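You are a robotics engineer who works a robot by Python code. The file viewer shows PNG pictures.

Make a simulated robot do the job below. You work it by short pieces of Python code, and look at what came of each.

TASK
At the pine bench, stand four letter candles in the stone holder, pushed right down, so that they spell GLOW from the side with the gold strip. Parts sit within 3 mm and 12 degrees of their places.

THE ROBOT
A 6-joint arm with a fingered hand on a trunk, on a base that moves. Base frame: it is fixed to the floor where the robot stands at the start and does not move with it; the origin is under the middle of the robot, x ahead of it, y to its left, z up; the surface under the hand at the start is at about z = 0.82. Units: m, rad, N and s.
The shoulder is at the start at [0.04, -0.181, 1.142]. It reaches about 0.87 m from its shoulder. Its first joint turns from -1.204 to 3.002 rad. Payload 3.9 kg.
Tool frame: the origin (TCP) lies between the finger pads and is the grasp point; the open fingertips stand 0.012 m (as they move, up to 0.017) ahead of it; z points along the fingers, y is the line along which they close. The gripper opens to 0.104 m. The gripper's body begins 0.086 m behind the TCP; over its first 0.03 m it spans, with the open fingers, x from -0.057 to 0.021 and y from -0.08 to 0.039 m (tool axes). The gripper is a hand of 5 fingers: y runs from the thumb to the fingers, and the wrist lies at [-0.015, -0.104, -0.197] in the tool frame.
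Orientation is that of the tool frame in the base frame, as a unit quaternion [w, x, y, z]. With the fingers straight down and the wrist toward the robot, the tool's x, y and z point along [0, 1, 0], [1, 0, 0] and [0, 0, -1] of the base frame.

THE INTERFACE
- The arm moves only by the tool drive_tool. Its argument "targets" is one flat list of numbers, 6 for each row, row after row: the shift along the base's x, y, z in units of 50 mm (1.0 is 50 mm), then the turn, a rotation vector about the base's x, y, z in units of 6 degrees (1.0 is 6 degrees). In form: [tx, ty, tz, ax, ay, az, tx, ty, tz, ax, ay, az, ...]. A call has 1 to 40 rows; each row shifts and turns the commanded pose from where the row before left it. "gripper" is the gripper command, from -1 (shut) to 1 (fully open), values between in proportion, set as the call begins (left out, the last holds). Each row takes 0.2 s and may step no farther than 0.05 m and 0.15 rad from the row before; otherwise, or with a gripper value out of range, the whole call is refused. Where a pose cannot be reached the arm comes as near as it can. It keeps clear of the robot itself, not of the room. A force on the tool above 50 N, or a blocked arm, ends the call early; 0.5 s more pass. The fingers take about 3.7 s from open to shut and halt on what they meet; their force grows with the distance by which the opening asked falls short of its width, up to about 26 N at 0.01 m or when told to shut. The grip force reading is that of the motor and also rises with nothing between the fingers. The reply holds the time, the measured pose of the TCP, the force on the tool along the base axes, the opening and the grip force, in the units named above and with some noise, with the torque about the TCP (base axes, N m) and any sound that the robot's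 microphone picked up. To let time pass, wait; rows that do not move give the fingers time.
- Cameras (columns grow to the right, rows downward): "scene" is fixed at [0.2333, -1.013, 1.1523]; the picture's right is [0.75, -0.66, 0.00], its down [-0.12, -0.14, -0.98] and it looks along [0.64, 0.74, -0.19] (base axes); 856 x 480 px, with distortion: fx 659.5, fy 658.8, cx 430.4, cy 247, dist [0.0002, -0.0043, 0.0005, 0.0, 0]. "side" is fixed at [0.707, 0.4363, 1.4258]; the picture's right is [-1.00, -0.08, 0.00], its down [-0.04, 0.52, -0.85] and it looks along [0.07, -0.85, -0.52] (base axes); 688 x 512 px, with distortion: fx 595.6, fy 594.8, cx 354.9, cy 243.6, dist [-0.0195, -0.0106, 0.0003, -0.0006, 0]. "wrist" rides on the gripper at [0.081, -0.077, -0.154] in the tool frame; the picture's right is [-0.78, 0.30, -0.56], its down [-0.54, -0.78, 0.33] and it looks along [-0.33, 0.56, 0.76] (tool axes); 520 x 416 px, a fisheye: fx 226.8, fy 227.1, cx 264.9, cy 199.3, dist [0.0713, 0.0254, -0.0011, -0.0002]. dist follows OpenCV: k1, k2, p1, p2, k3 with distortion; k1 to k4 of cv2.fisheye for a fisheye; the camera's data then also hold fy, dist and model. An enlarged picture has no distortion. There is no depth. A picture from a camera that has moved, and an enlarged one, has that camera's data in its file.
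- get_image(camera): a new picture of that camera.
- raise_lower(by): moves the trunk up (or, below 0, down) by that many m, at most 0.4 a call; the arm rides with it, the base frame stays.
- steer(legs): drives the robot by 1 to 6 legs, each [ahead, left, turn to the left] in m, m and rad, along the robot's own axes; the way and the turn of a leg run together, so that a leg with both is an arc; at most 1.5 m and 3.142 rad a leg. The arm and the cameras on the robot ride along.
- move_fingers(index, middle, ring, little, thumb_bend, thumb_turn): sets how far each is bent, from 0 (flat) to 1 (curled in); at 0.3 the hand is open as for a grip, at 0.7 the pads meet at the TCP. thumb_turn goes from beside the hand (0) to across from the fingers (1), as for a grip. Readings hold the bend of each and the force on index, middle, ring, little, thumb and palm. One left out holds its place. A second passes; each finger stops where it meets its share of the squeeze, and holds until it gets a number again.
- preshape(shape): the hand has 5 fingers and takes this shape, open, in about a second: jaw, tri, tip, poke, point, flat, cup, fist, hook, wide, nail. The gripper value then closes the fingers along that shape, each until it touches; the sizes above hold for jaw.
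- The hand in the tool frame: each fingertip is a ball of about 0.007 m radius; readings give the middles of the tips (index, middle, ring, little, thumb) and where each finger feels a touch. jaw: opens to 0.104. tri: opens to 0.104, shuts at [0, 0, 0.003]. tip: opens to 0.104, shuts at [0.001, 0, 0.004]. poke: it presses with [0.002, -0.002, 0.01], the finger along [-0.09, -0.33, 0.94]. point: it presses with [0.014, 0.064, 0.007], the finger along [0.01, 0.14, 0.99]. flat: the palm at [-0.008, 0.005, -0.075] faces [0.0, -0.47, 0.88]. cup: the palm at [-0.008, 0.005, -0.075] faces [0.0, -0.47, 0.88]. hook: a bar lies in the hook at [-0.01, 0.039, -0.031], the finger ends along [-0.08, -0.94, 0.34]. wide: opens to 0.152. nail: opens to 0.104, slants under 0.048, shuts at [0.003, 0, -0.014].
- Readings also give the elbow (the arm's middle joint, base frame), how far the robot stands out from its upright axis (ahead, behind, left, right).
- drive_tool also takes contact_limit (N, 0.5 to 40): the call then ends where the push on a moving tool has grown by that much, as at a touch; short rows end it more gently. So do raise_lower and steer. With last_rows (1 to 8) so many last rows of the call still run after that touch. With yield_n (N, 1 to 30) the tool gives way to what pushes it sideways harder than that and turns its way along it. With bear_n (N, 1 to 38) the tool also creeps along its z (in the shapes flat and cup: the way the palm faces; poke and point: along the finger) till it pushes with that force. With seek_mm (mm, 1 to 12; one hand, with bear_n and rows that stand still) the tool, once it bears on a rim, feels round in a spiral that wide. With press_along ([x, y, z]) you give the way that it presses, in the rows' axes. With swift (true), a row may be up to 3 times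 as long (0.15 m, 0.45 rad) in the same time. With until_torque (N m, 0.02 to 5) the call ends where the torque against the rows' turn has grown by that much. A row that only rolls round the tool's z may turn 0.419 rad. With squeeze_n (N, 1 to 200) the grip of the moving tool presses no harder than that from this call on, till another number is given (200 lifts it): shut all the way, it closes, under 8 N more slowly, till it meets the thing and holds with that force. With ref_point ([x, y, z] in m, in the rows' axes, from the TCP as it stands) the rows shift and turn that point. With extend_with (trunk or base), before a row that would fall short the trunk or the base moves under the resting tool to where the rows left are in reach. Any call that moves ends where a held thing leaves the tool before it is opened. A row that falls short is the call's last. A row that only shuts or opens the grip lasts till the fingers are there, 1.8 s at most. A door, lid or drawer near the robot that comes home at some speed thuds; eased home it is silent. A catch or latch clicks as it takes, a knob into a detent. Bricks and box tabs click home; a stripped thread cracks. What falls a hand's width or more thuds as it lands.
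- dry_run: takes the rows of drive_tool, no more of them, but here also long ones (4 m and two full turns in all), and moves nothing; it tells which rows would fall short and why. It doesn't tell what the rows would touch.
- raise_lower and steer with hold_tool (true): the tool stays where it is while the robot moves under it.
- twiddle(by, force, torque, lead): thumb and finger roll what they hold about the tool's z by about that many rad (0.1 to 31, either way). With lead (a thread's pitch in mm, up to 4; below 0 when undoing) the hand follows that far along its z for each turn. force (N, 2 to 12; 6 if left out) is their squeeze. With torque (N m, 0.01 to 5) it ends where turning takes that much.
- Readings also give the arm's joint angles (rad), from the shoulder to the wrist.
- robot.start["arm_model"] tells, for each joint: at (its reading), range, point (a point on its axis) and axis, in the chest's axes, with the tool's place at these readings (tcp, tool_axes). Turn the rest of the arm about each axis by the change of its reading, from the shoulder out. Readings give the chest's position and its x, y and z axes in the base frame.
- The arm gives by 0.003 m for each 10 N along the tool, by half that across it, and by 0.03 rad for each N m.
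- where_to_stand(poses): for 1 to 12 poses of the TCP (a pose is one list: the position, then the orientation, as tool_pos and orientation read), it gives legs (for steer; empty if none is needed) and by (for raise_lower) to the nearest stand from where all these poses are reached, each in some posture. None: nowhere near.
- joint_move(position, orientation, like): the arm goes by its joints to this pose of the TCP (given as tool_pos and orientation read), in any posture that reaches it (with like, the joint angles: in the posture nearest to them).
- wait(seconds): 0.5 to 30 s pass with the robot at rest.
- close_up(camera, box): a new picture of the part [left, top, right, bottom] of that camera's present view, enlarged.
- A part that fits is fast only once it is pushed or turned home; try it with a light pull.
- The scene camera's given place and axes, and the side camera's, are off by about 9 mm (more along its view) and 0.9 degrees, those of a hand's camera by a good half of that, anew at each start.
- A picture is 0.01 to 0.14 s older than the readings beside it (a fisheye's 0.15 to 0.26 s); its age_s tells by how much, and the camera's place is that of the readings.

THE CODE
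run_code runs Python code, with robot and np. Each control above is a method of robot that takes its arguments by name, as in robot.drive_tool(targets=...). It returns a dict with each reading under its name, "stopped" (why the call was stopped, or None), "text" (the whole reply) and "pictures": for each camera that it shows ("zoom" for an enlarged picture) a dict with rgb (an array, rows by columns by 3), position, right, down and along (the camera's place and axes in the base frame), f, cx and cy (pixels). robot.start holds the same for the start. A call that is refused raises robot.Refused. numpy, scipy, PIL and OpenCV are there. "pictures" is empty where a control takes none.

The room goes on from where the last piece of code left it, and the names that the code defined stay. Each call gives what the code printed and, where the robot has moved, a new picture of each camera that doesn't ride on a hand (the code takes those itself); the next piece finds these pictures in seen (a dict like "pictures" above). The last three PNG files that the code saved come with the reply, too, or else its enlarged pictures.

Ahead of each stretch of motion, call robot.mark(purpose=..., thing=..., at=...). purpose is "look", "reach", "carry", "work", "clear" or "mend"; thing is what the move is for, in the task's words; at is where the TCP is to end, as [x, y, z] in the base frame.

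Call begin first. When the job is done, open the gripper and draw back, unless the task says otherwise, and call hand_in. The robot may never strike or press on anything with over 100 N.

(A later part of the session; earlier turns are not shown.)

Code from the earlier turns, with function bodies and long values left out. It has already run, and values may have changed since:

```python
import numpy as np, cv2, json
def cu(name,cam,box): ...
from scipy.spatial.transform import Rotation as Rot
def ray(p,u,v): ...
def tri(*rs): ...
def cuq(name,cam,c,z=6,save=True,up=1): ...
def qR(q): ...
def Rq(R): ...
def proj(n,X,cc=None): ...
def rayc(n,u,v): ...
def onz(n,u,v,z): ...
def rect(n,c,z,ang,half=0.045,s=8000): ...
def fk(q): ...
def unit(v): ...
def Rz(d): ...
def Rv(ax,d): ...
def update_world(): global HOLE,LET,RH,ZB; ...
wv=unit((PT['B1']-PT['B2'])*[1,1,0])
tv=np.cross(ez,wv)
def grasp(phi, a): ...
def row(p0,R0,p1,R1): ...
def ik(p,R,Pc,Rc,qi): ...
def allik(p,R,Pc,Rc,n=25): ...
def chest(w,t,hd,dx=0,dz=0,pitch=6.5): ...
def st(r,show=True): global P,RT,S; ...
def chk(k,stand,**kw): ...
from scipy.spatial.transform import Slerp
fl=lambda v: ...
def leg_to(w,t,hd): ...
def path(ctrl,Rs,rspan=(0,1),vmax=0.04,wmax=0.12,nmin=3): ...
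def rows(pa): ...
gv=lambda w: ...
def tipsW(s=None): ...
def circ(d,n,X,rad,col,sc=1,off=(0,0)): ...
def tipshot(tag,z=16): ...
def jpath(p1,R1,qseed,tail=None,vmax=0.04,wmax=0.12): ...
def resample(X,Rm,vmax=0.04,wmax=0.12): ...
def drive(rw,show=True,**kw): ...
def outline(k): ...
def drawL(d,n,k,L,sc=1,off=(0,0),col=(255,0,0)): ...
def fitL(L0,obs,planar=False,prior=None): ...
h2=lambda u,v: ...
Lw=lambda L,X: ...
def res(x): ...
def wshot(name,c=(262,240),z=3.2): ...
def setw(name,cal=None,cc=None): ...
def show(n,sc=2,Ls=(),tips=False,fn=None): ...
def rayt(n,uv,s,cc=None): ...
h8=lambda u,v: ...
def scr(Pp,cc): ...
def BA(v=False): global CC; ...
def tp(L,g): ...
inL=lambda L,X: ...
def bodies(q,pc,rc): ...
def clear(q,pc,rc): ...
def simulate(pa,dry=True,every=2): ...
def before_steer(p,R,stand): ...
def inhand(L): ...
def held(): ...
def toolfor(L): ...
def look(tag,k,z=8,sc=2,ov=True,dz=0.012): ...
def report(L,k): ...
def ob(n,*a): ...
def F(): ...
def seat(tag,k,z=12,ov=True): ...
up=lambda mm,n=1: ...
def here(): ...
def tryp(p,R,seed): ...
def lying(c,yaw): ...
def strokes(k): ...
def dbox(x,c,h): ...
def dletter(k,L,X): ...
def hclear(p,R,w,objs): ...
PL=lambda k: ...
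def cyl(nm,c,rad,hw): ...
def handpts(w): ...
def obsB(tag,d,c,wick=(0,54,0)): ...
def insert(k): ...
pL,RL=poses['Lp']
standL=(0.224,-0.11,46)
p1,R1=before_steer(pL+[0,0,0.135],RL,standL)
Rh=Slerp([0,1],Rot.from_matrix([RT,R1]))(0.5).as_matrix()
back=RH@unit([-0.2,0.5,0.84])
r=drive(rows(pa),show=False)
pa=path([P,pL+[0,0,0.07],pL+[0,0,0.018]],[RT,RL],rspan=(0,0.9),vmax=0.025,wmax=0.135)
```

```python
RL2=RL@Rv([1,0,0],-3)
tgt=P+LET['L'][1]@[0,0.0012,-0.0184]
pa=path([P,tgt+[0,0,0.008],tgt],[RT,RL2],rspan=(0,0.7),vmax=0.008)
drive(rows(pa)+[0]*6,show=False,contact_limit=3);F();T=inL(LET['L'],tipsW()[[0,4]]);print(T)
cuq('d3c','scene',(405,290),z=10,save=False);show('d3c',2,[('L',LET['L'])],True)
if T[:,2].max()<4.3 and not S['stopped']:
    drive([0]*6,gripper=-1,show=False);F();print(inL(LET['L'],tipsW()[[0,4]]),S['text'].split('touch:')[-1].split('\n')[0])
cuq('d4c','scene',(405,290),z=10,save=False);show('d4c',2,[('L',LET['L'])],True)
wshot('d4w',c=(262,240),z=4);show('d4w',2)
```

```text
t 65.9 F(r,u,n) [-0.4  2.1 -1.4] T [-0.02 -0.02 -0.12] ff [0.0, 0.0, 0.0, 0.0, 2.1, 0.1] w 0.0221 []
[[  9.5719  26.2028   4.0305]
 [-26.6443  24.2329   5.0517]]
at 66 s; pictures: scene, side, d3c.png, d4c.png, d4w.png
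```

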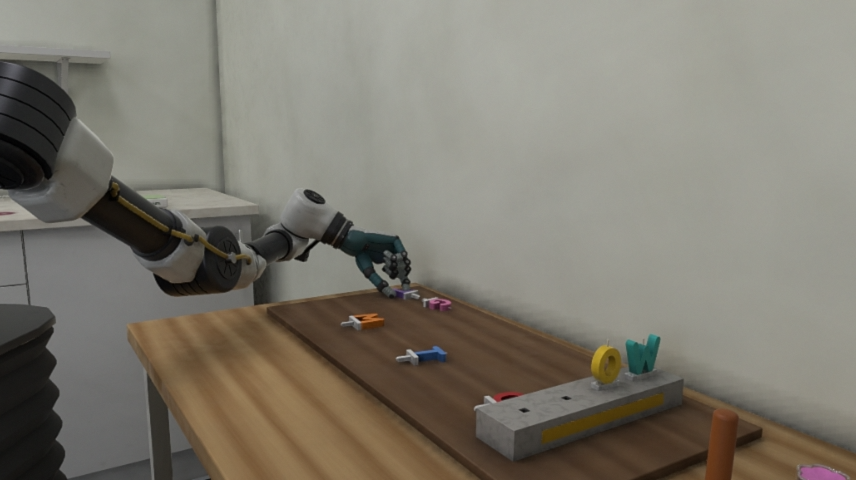

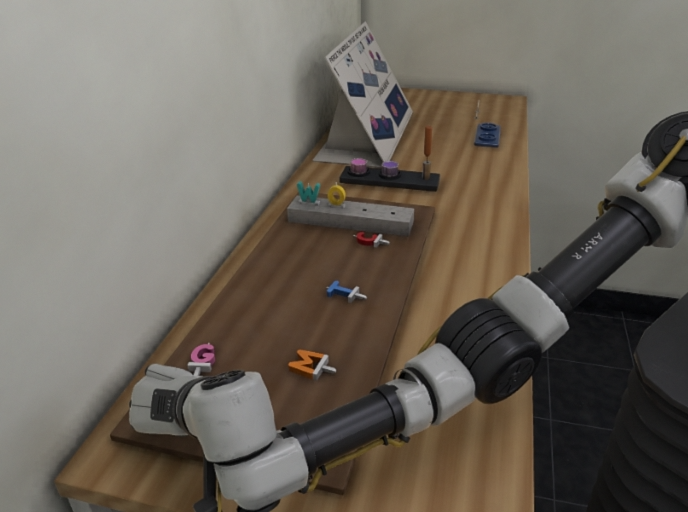

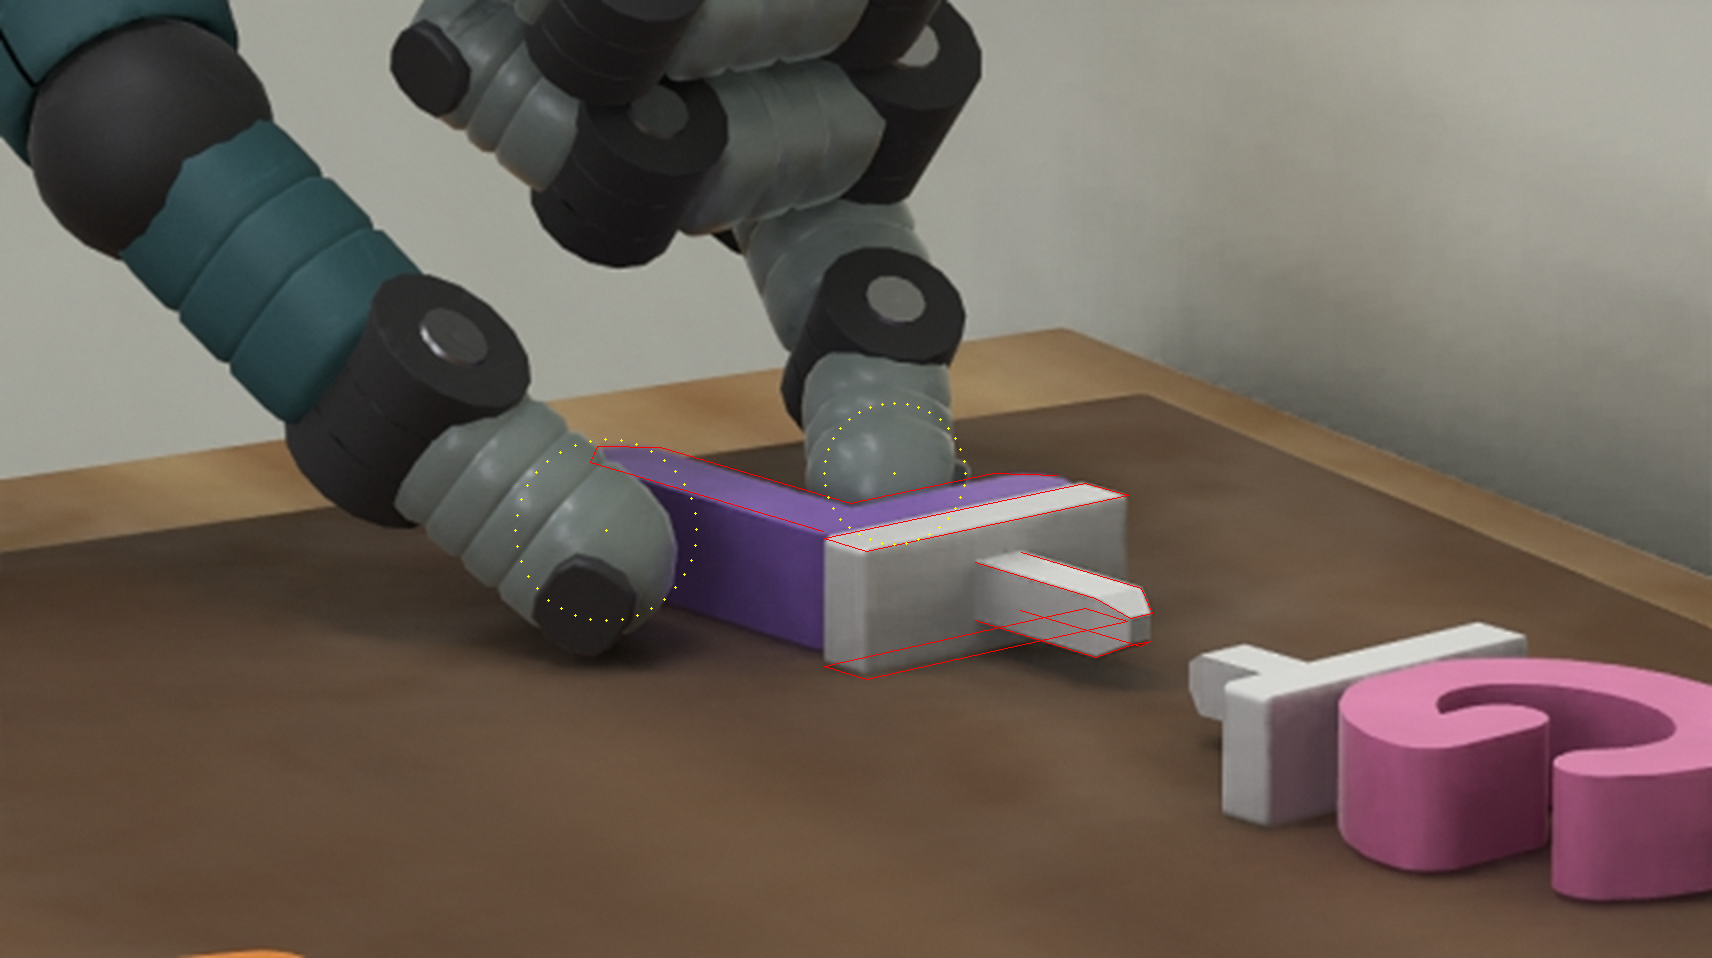

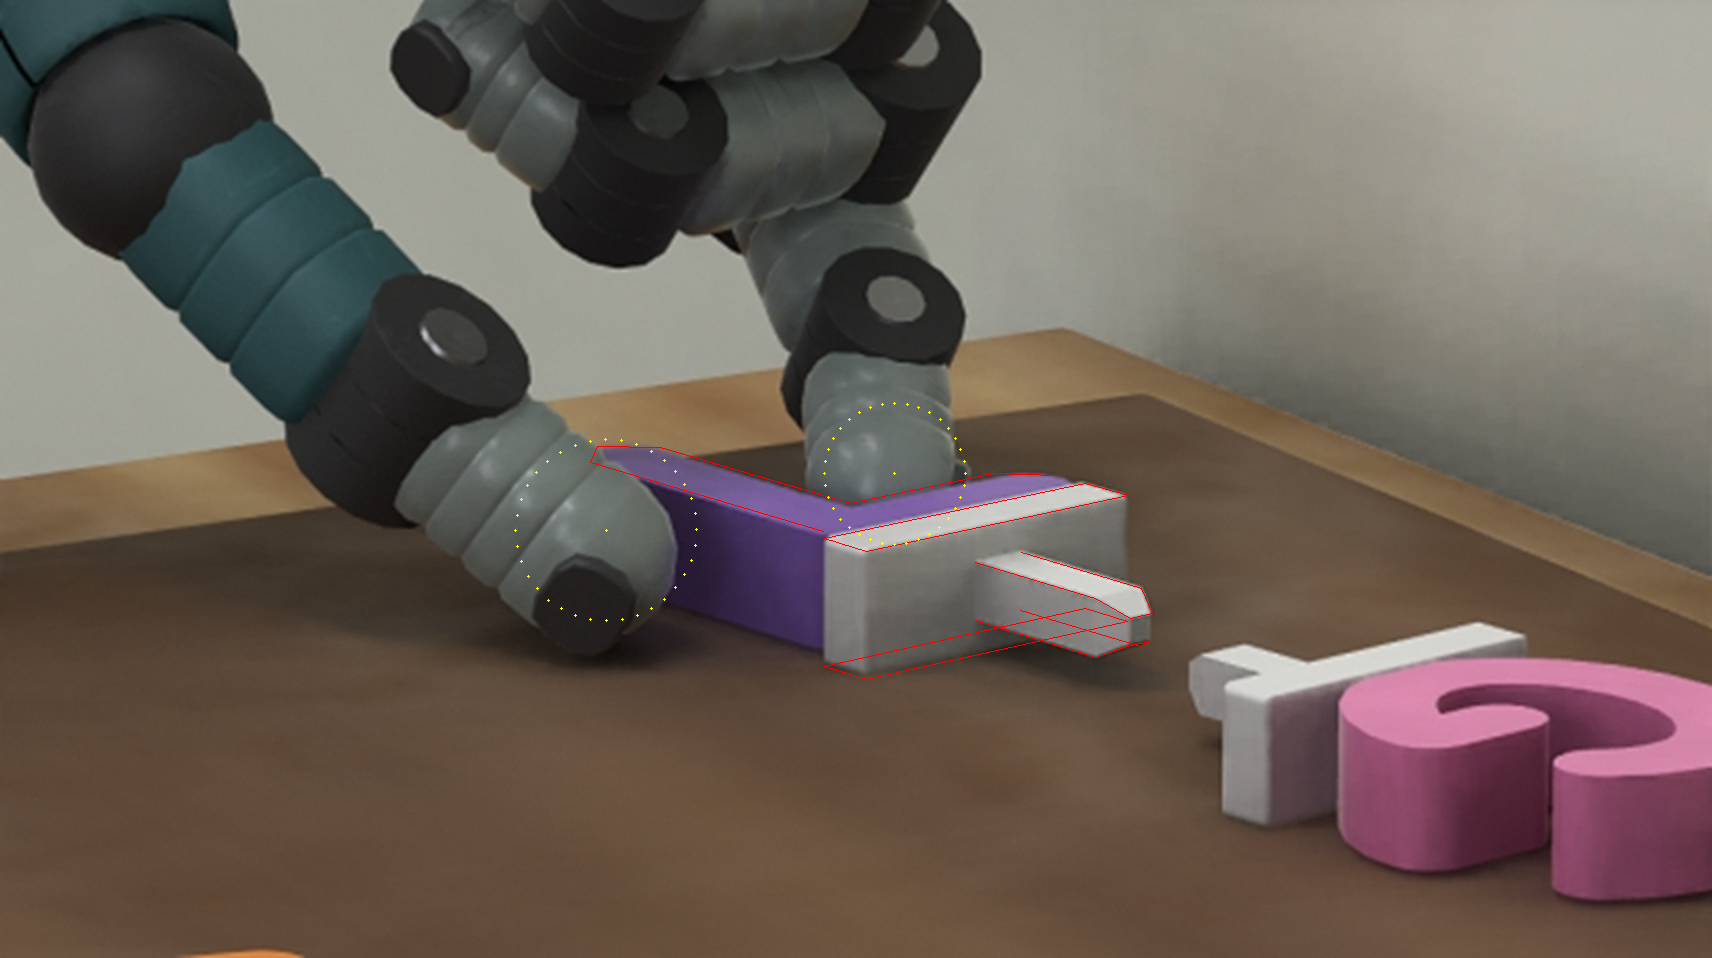

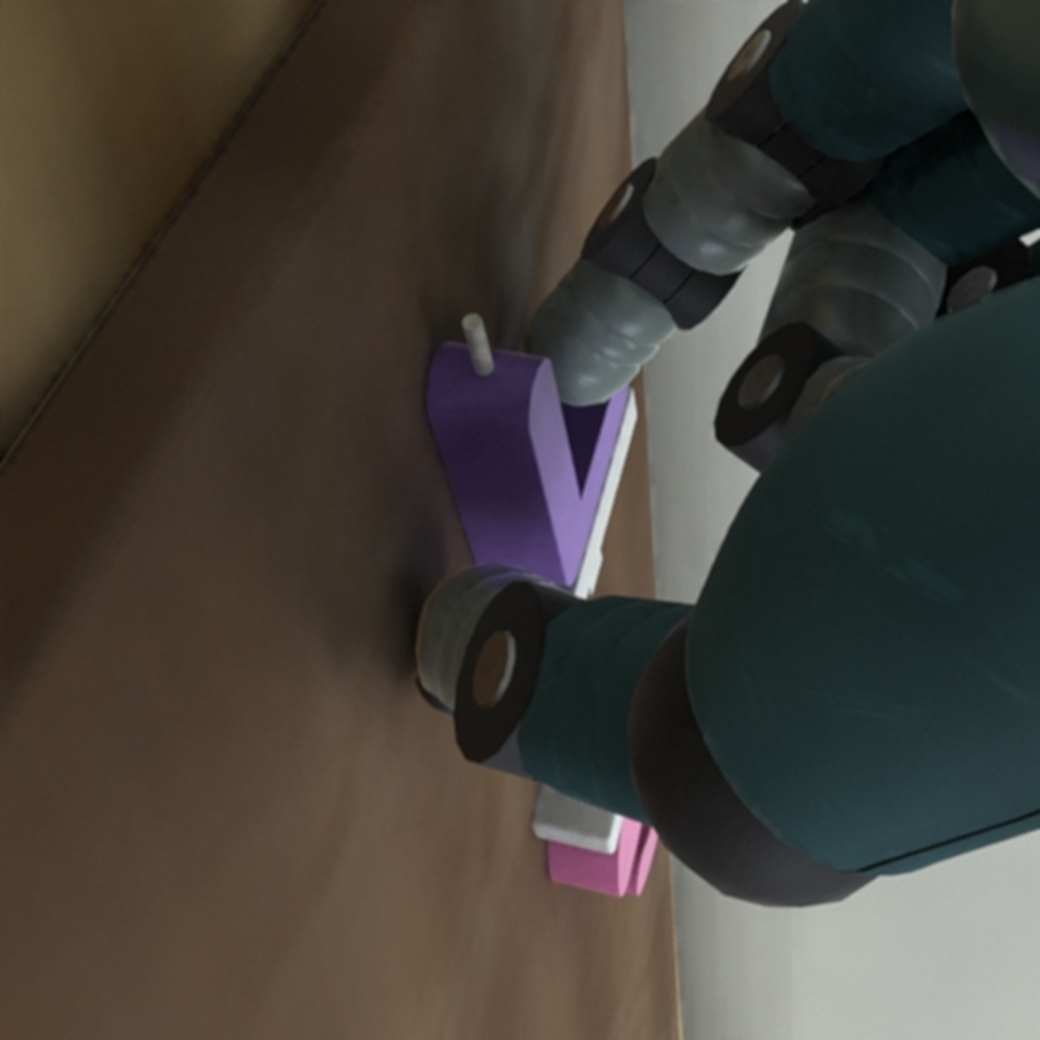

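```python
drive(up(0.7)+[0]*6*5,gripper=-1,squeeze_n=11,show=False);F();print(inL(LET['L'],tipsW()[[0,4]]),S['fingertips'],S['text'].split('touch:')[-1].split('\n')[0])
cuq('d4c','scene',(405,290),z=10,save=False);show('d4c',2,[('L',LET['L'])],True)
wshot('d4w',c=(262,240),z=5);show('d4w',2)
```

```text
t 68.1 F(r,u,n) [0.  0.6 0. ] T [-0.01  0.05 -0.01] ff [5.2, 0.0, 0.0, 0.1, 5.1, 0.0] w 0.0036 []
[[  0.1643  26.732    2.6594]
 [-17.6749  25.153    4.6087]] [[0.0016, 0.0083, 0.0039], [-0.0079, -0.0033, -0.0562], [-0.0244, -0.0058, -0.0628], [-0.0369, -0.0067, -0.0686], [-0.0009, -0.0095, 0.0027]]  [[0.0017, 0.0035, 0.0041], -, -, -, [0.0008, -0.0047, 0.0029]]
at 68 s; pictures: scene, side, d4c.png, d4w.png
```

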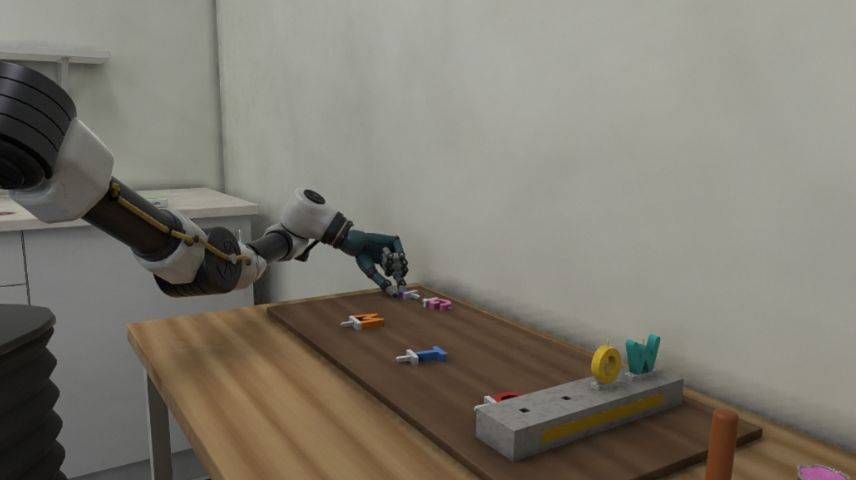

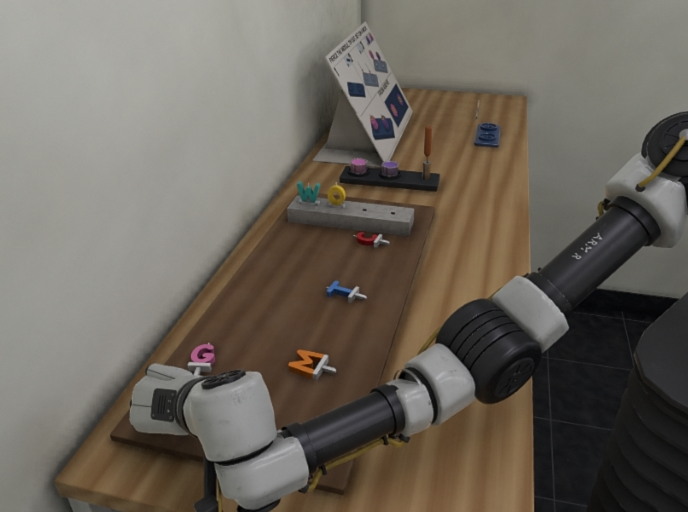

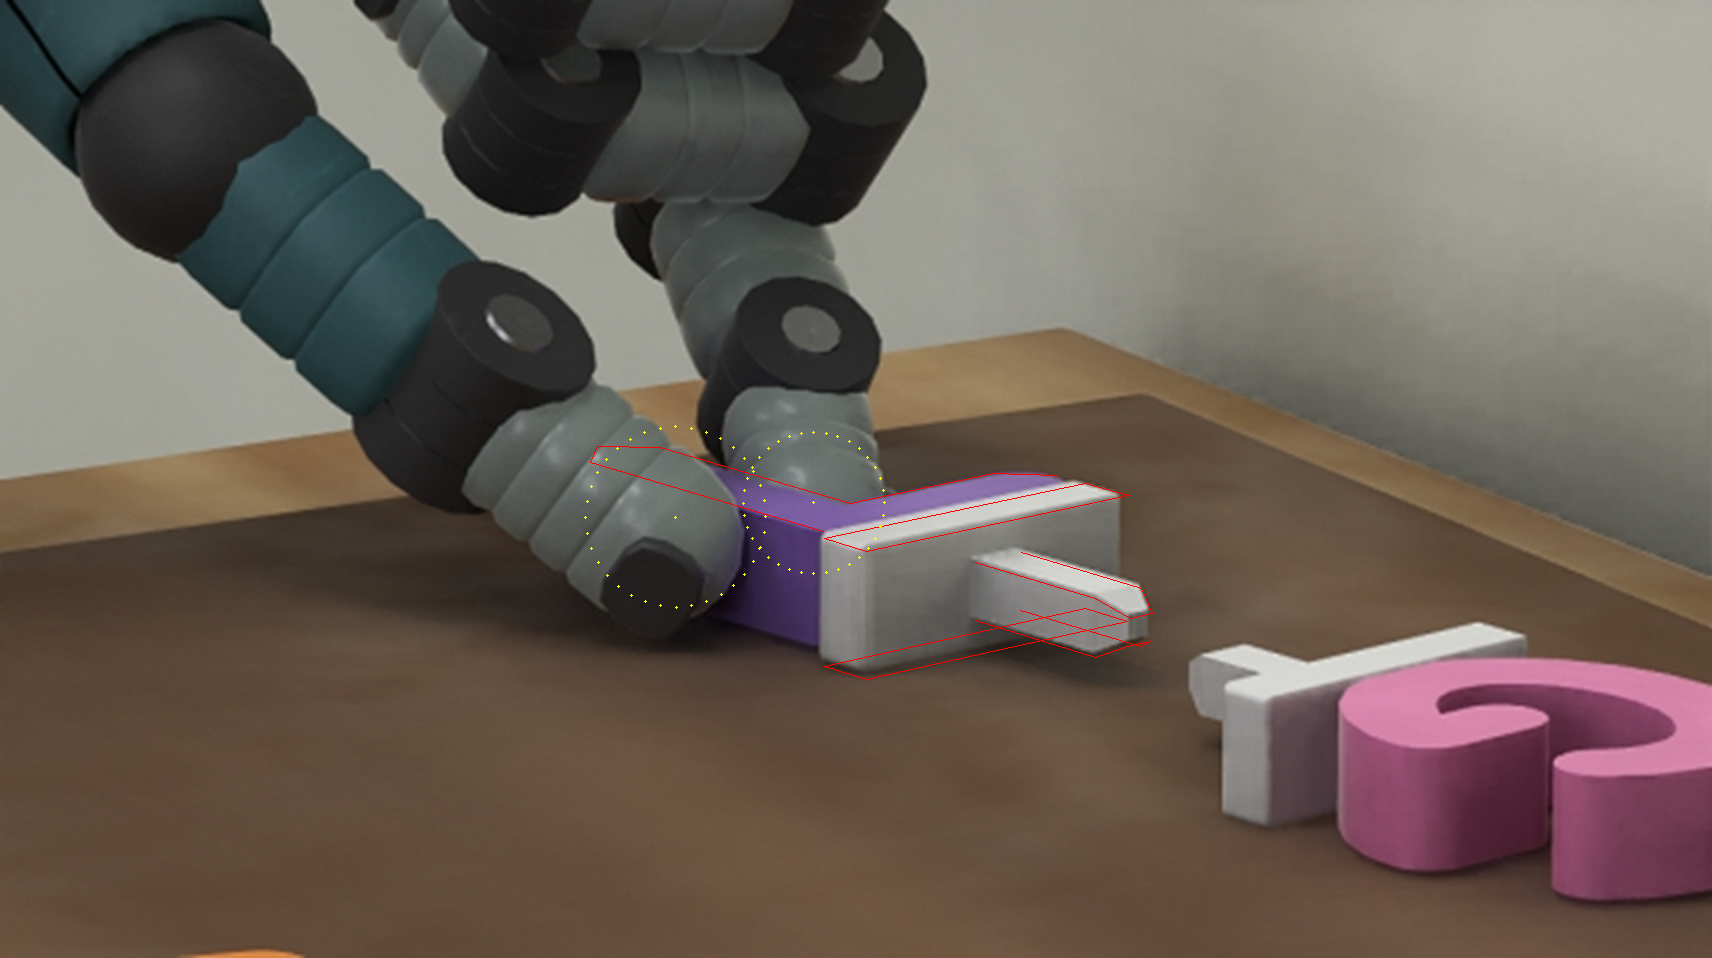

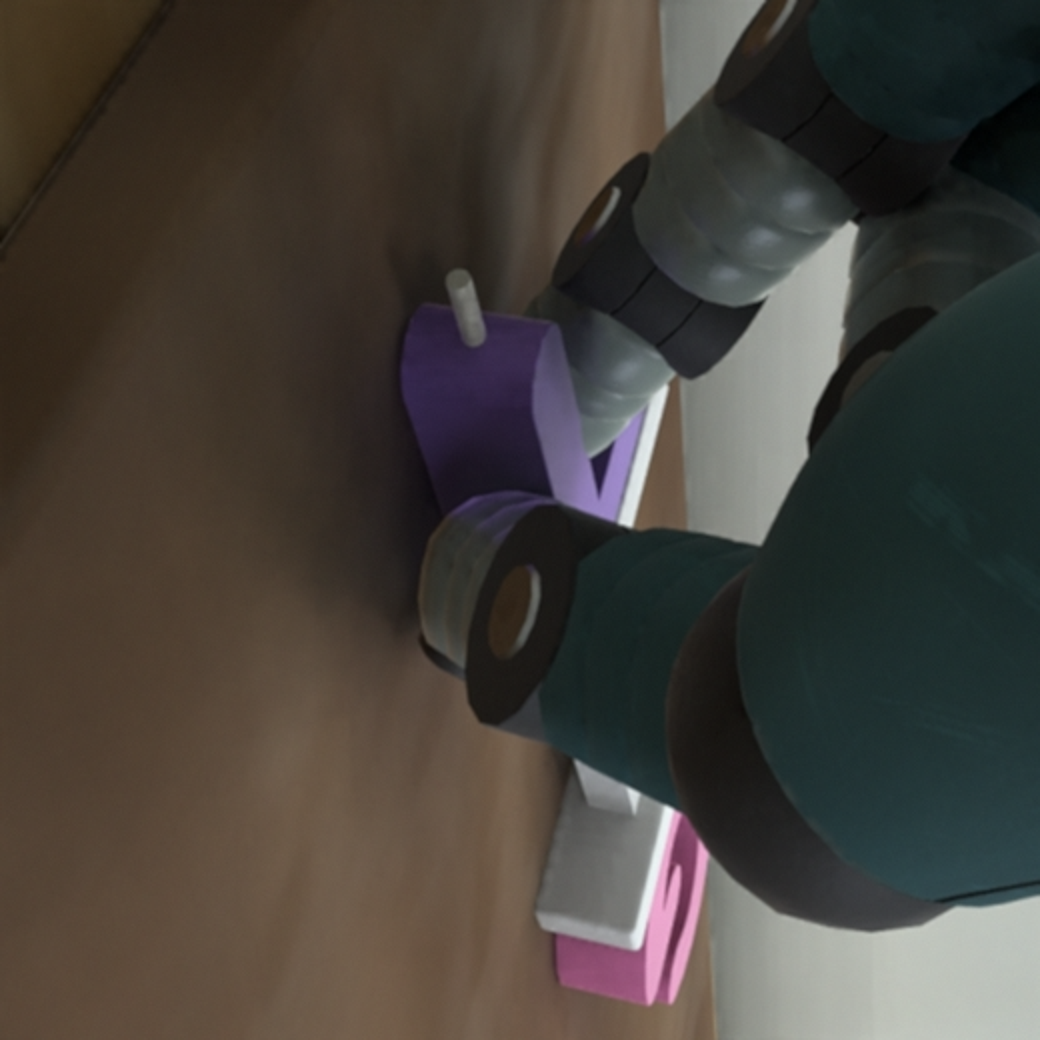

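```python
IH=inhand(LET['L'])
x,y,h=S['robot x, y, heading'];standLi=(np.array([x,y,0])@wv,np.array([x,y,0])@tv,2)
pI,RI=toolfor((HOLE['L']+[0,0,0.07],RH))
p1,R1=before_steer(pI,RI,standLi)
pa=path([P,P+[0,0,0.07],p1],[RT,R1],rspan=(0.1,1),vmax=0.02,wmax=0.13)
simulate(pa)
b=np.array([x,y,0])
print([hclear(b+Rz(a)@(pI-b),Rz(a)@RI,0.008,{'O':PL('O')})['O'] for a in range(0,10,2)])
robot.mark(purpose='carry',thing='letter candle L',at=fl(toolfor(PL('L'))[0]))
if 'every row' in robot.dry_run(targets=rows(pa))['text']:
    r=drive(rows(pa),show=False);F()
    look('d5','L',z=8,dz=0.014,ov=True)
```

```text
0 True [ 0.981 -0.084  0.843] [ 0.98  0.23  0.71 -0.85 -1.38  0.4 ] {'awl': (0.614, 'upper'), 'wall': (0.075, 'palm'), 'bench': (0.034, 'cam')}
2 True [ 0.981 -0.084  0.862] [ 0.97  0.24  0.82 -0.78 -1.42  0.33] {'awl': (0.613, 'upper'), 'wall': (0.075, 'palm'), 'bench': (0.049, 'elbow')}
4 True [ 0.978 -0.085  0.882] [ 0.93  0.32  1.08 -0.46 -1.51  0.22] {'awl': (0.601, 'elbow'), 'wall': (0.069, 'palm'), 'bench': (0.043, 'elbow')}
6 True [ 0.974 -0.085  0.897] [ 0.9   0.43  1.26 -0.12 -1.59  0.21] {'awl': (0.565, 'elbow'), 'wall': (0.063, 'palm'), 'bench': (0.043, 'elbow')}
8 True [ 0.97  -0.086  0.91 ] [ 0.85  0.58  1.38  0.25 -1.62  0.28] {'awl': (0.517, 'elbow'), 'wall': (0.057, 'palm'), 'bench': (0.047, 'elbow')}
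10 True [ 0.965 -0.087  0.923] [ 0.79  0.75  1.45  0.65 -1.55  0.37] {'awl': (0.463, 'elbow'), 'wall': (0.052, 'palm'), 'bench': (0.058, 'elbow')}
12 True [ 0.958 -0.088  0.936] [ 0.7   0.91  1.45  1.04 -1.39  0.41] {'awl': (0.414, 'elbow'), 'wall': (0.049, 'palm'), 'bench': (0.075, 'elbow')}
14 True [ 0.949 -0.089  0.95 ] [ 0.63  1.05  1.41  1.43 -1.23  0.35] {'awl': (0.381, 'elbow'), 'wall': (0.05, 'palm'), 'bench': (0.095, 'elbow')}
16 True [ 0.94  -0.09   0.961] [ 0.58  1.11  1.38  1.65 -1.16  0.28] {'awl': (0.367, 'elbow'), 'wall': (0.055, 'palm'), 'bench': (0.106, 'elbow')}
every row is in reach
[(59.5, 'inail'), (52.7, 'ring'), (41.7, 'ring'), (34.8, 'little'), (41.1, 'little')]
t 72.0 F(r,u,n) [-1.3  0.6  0.3] T [-0.01  0.01  0.02] ff [4.9, 0.0, 0.0, 0.0, 4.9, 0.0] w 0.002 []
at 72 s; pictures: scene, side, d5c.png, d5d.png
```

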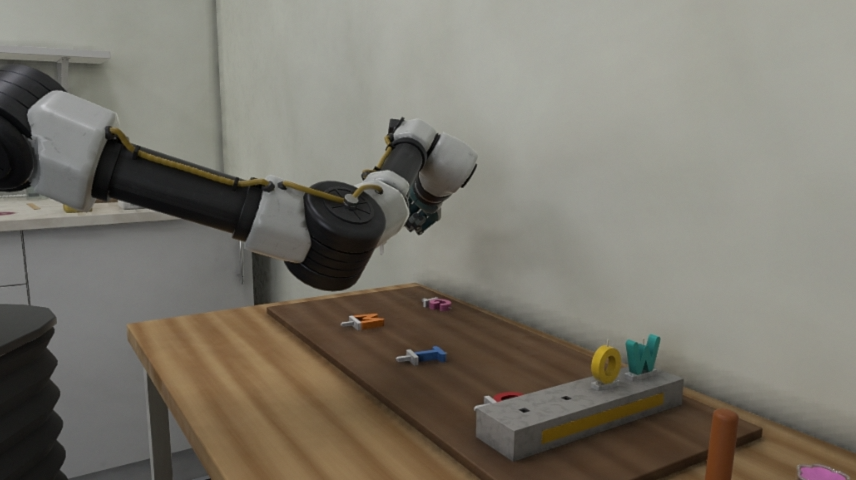

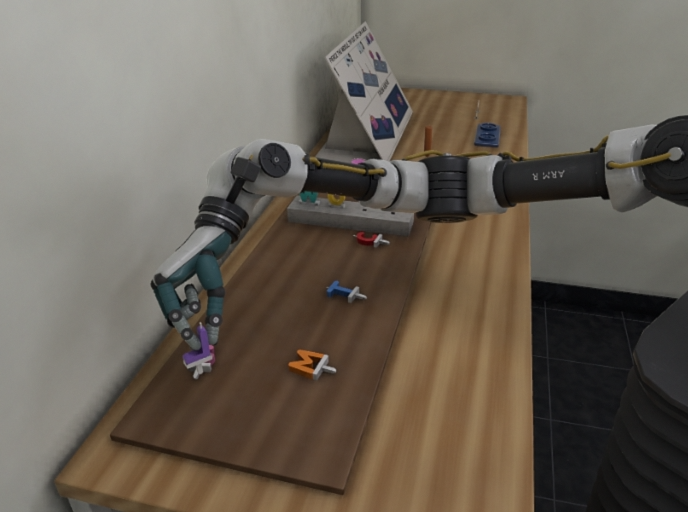

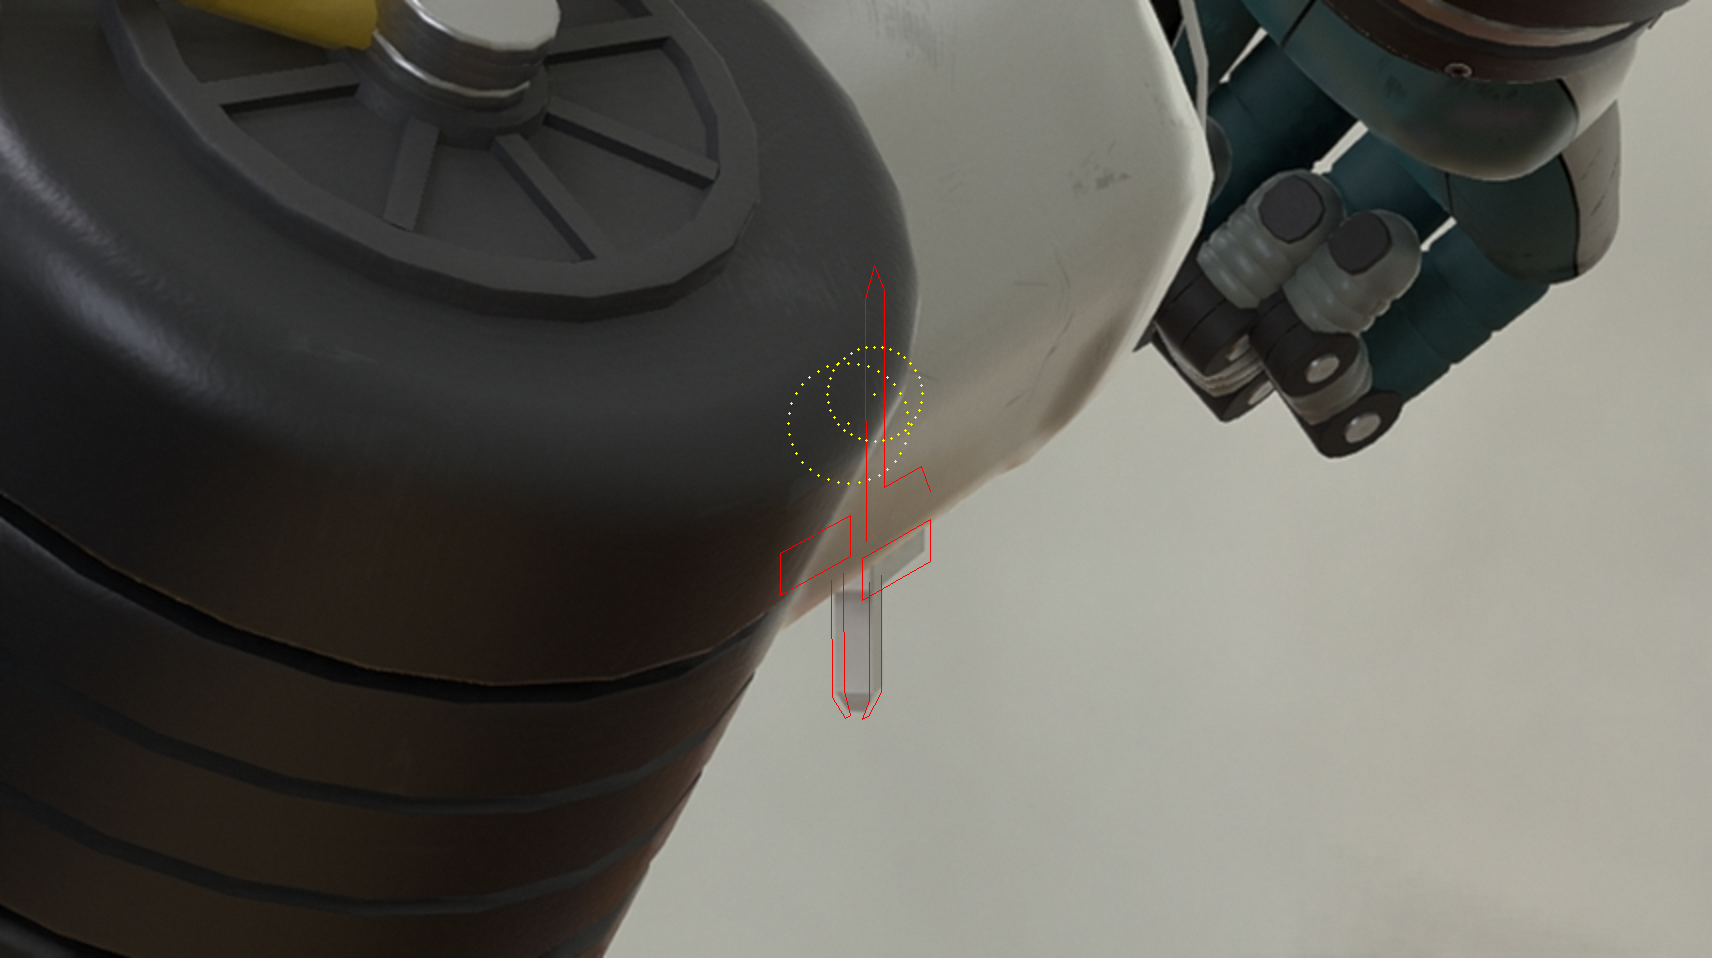

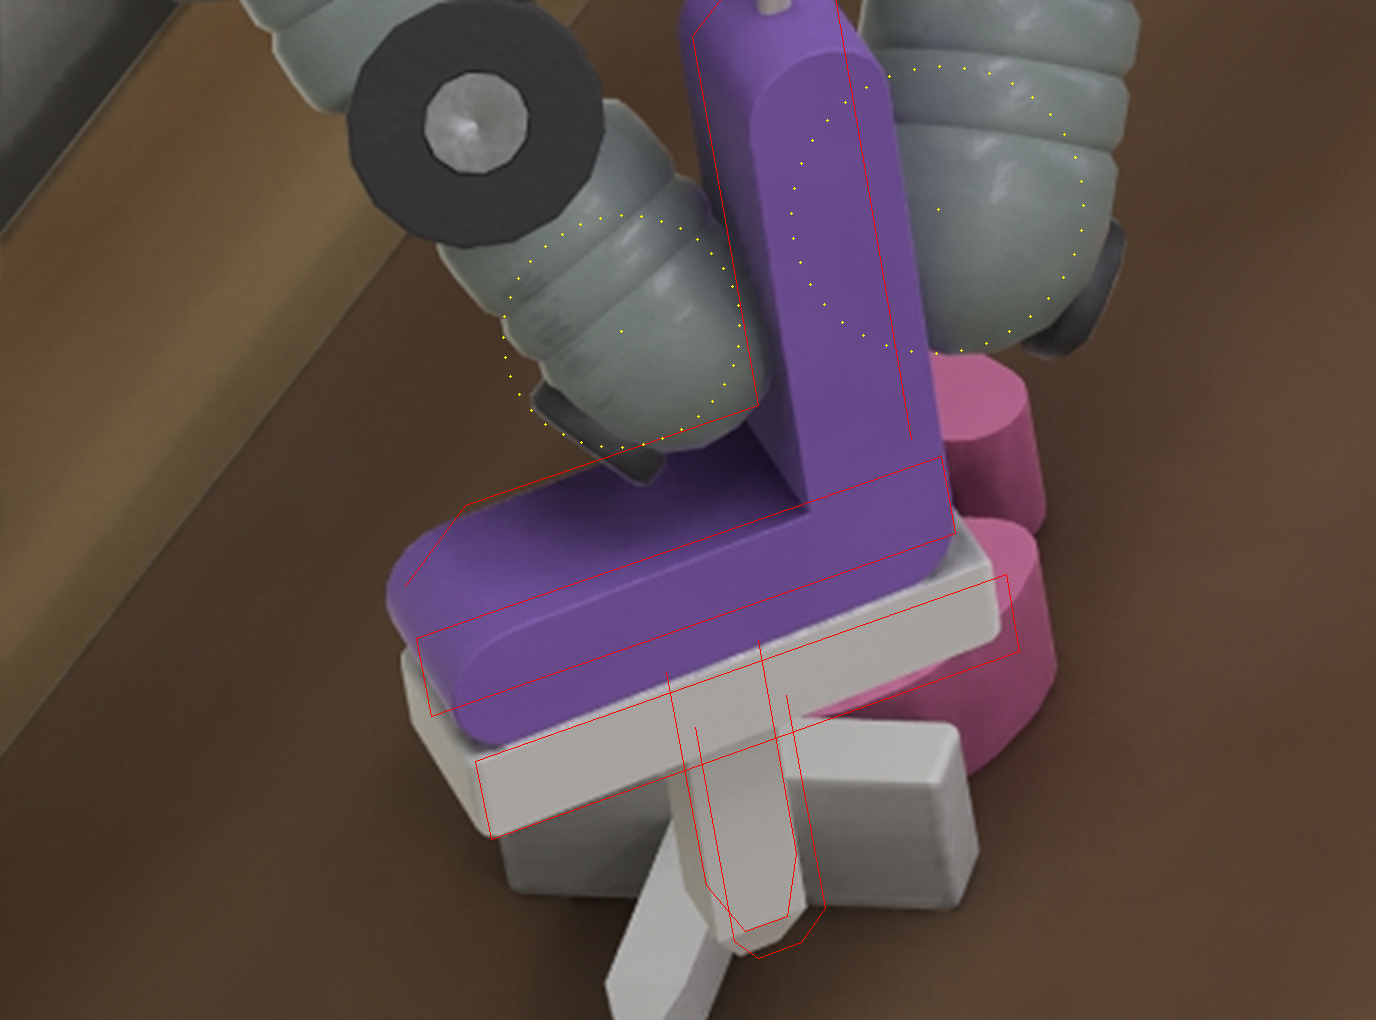

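```python
st(robot.steer(legs=leg_to(*standLi)),False);F();report(held(),'L')
look('d6','L',z=7,dz=0.014,ov=False)
```

```text
t 74.2 F(r,u,n) [-0.1 -0.6 -0.1] T [-0.    0.01 -0.01] ff [4.8, 0.0, 0.1, 0.1, 4.9, 0.0] w 0.002 []
letter rel. to its place (r,u,n mm): [ 2.71 70.12 -3.1 ] peg tip [ 2.76 50.13 -3.16] rot deg [ 0.16 -0.07  0.15]
at 74 s; pictures: scene, side, d6c.png, d6d.png
```

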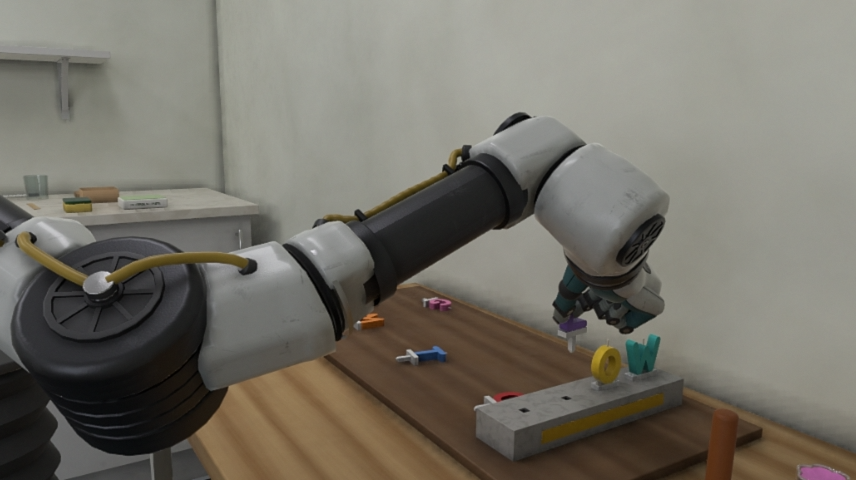

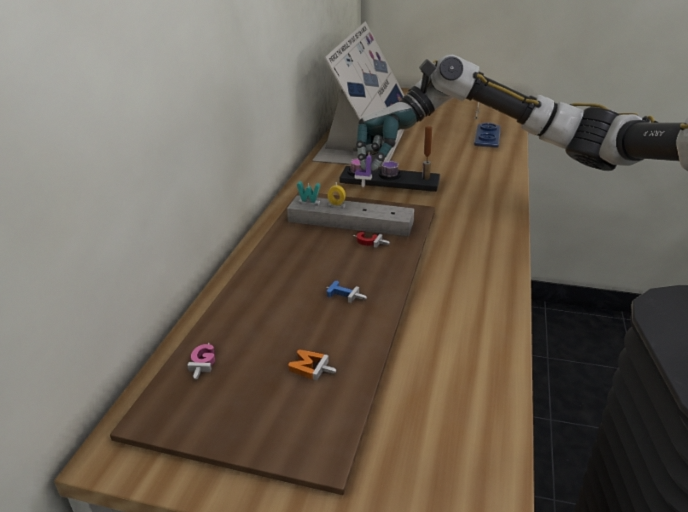

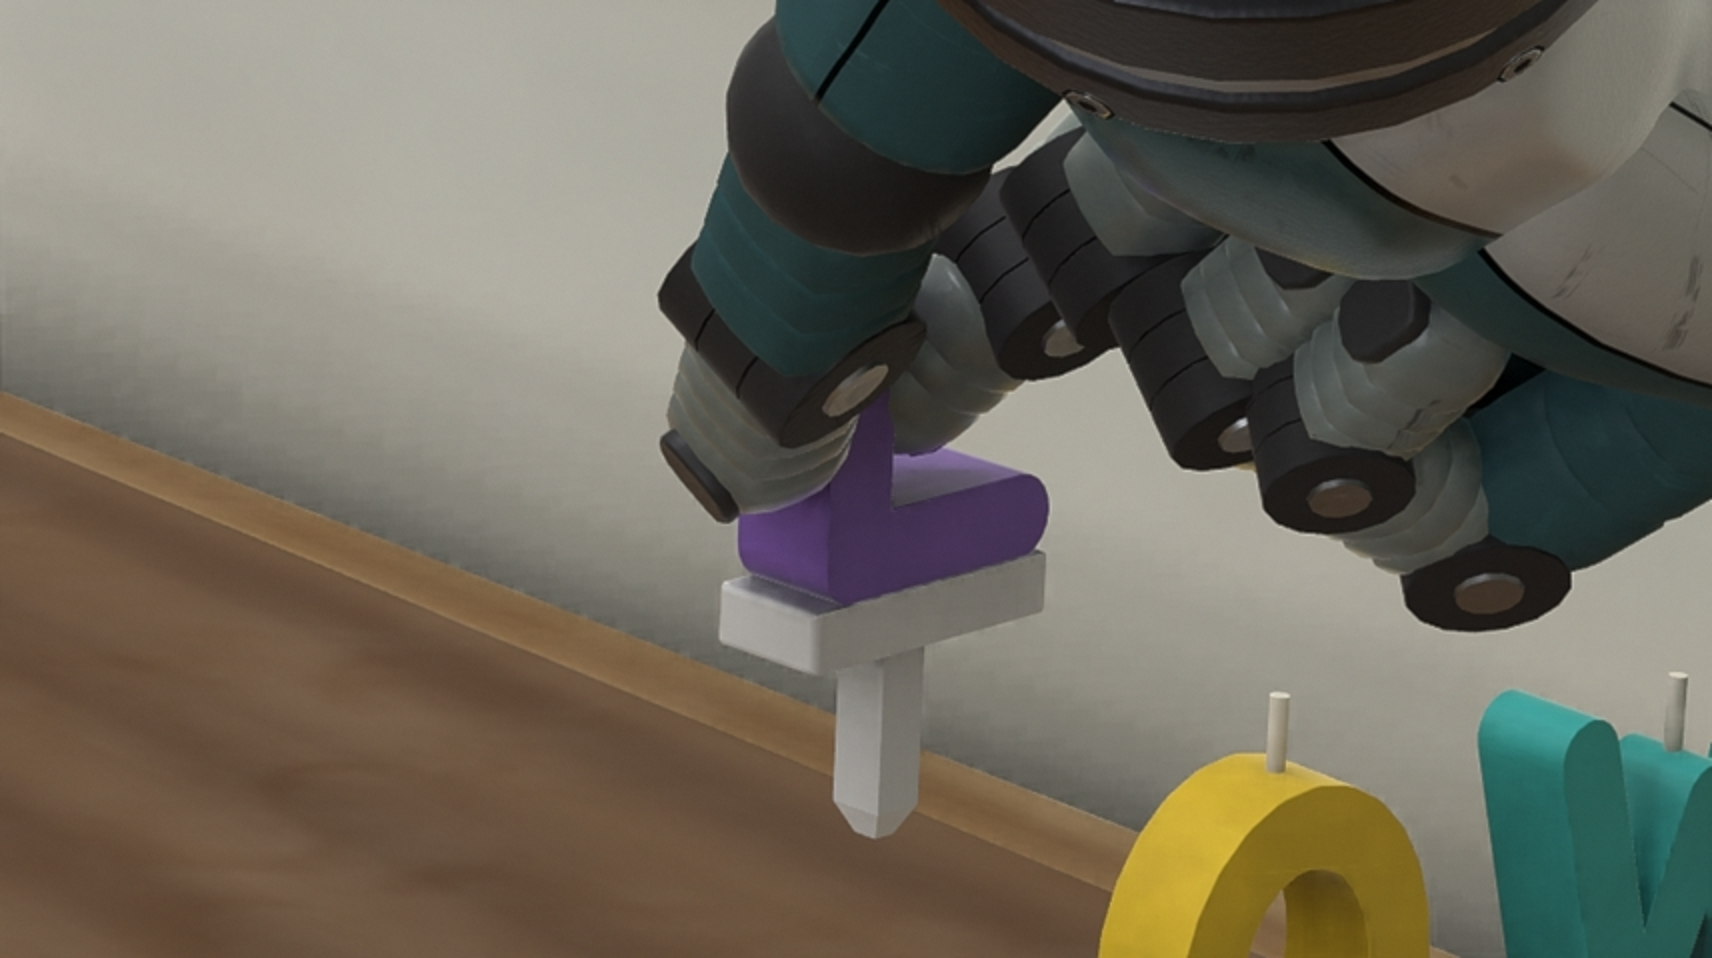

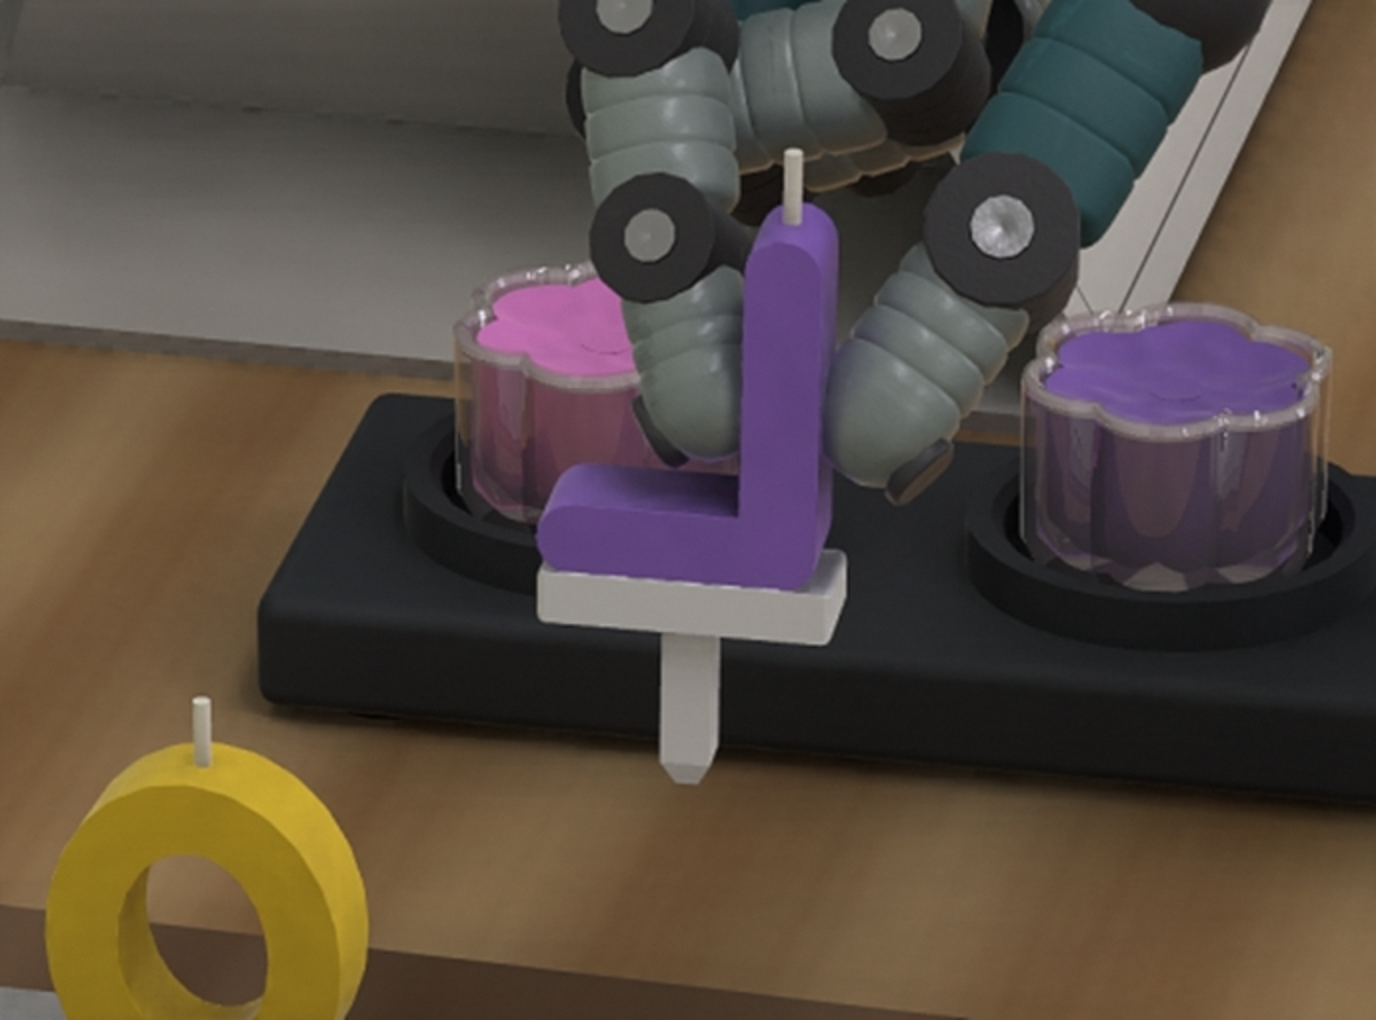

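```python
L=fitL(held(),obsB('d6',[(538,622),(537,569),(829,645),(830,593),(686,783),(793,152)],[(1044,608),(1047,548),(813,676),(816,617),(719,642),(875,833)],wick=(-10,54,0))+ob('d6d',((-5.8,14.3,-6),(739,518)))+ob('d6c',((-5.8,14.3,6),(891,510))))
IH=inhand(L);report(L,'L')
p1,R1=toolfor((HOLE['L']+[0,0,0.0235],RH))
pa=path([P,p1+[0,0,0.018],p1],[RT,R1],rspan=(0,0.7),vmax=0.015)
drive(rows(pa)+[0]*6,show=False);F()
report(held(),'L')
look('d7','L',z=7,dz=0.012,ov=False)
```

```text
fit [-0.0003 -0.0038  0.0007 -0.0035 -0.0116  0.073 ] res mm [ 0.07 -0.01  0.25  0.24 -0.14  0.14 -0.09  0.26  0.04 -0.04  0.2   0.07  0.11  0.18  0.08  0.05  0.14  0.08  0.08 -0.29 -0.27  0.08 -0.13 -0.24 -0.02 -0.1
  0.35 -0.36]
letter rel. to its place (r,u,n mm): [ 3.02 70.83  0.73] peg tip [ 3.3  50.83  0.69] rot deg [0.08 4.12 0.83]
t 75.8 F(r,u,n) [-0.1 -0.5 -0.4] T [-0.   -0.02 -0.01] ff [4.9, 0.0, 0.1, 0.0, 5.0, 0.0] w 0.002 []
letter rel. to its place (r,u,n mm): [-1.18 22.52  1.65] peg tip [-1.14  2.52  1.65] rot deg [0.01 0.37 0.12]
at 76 s; pictures: scene, side, d7c.png, d7d.png
```

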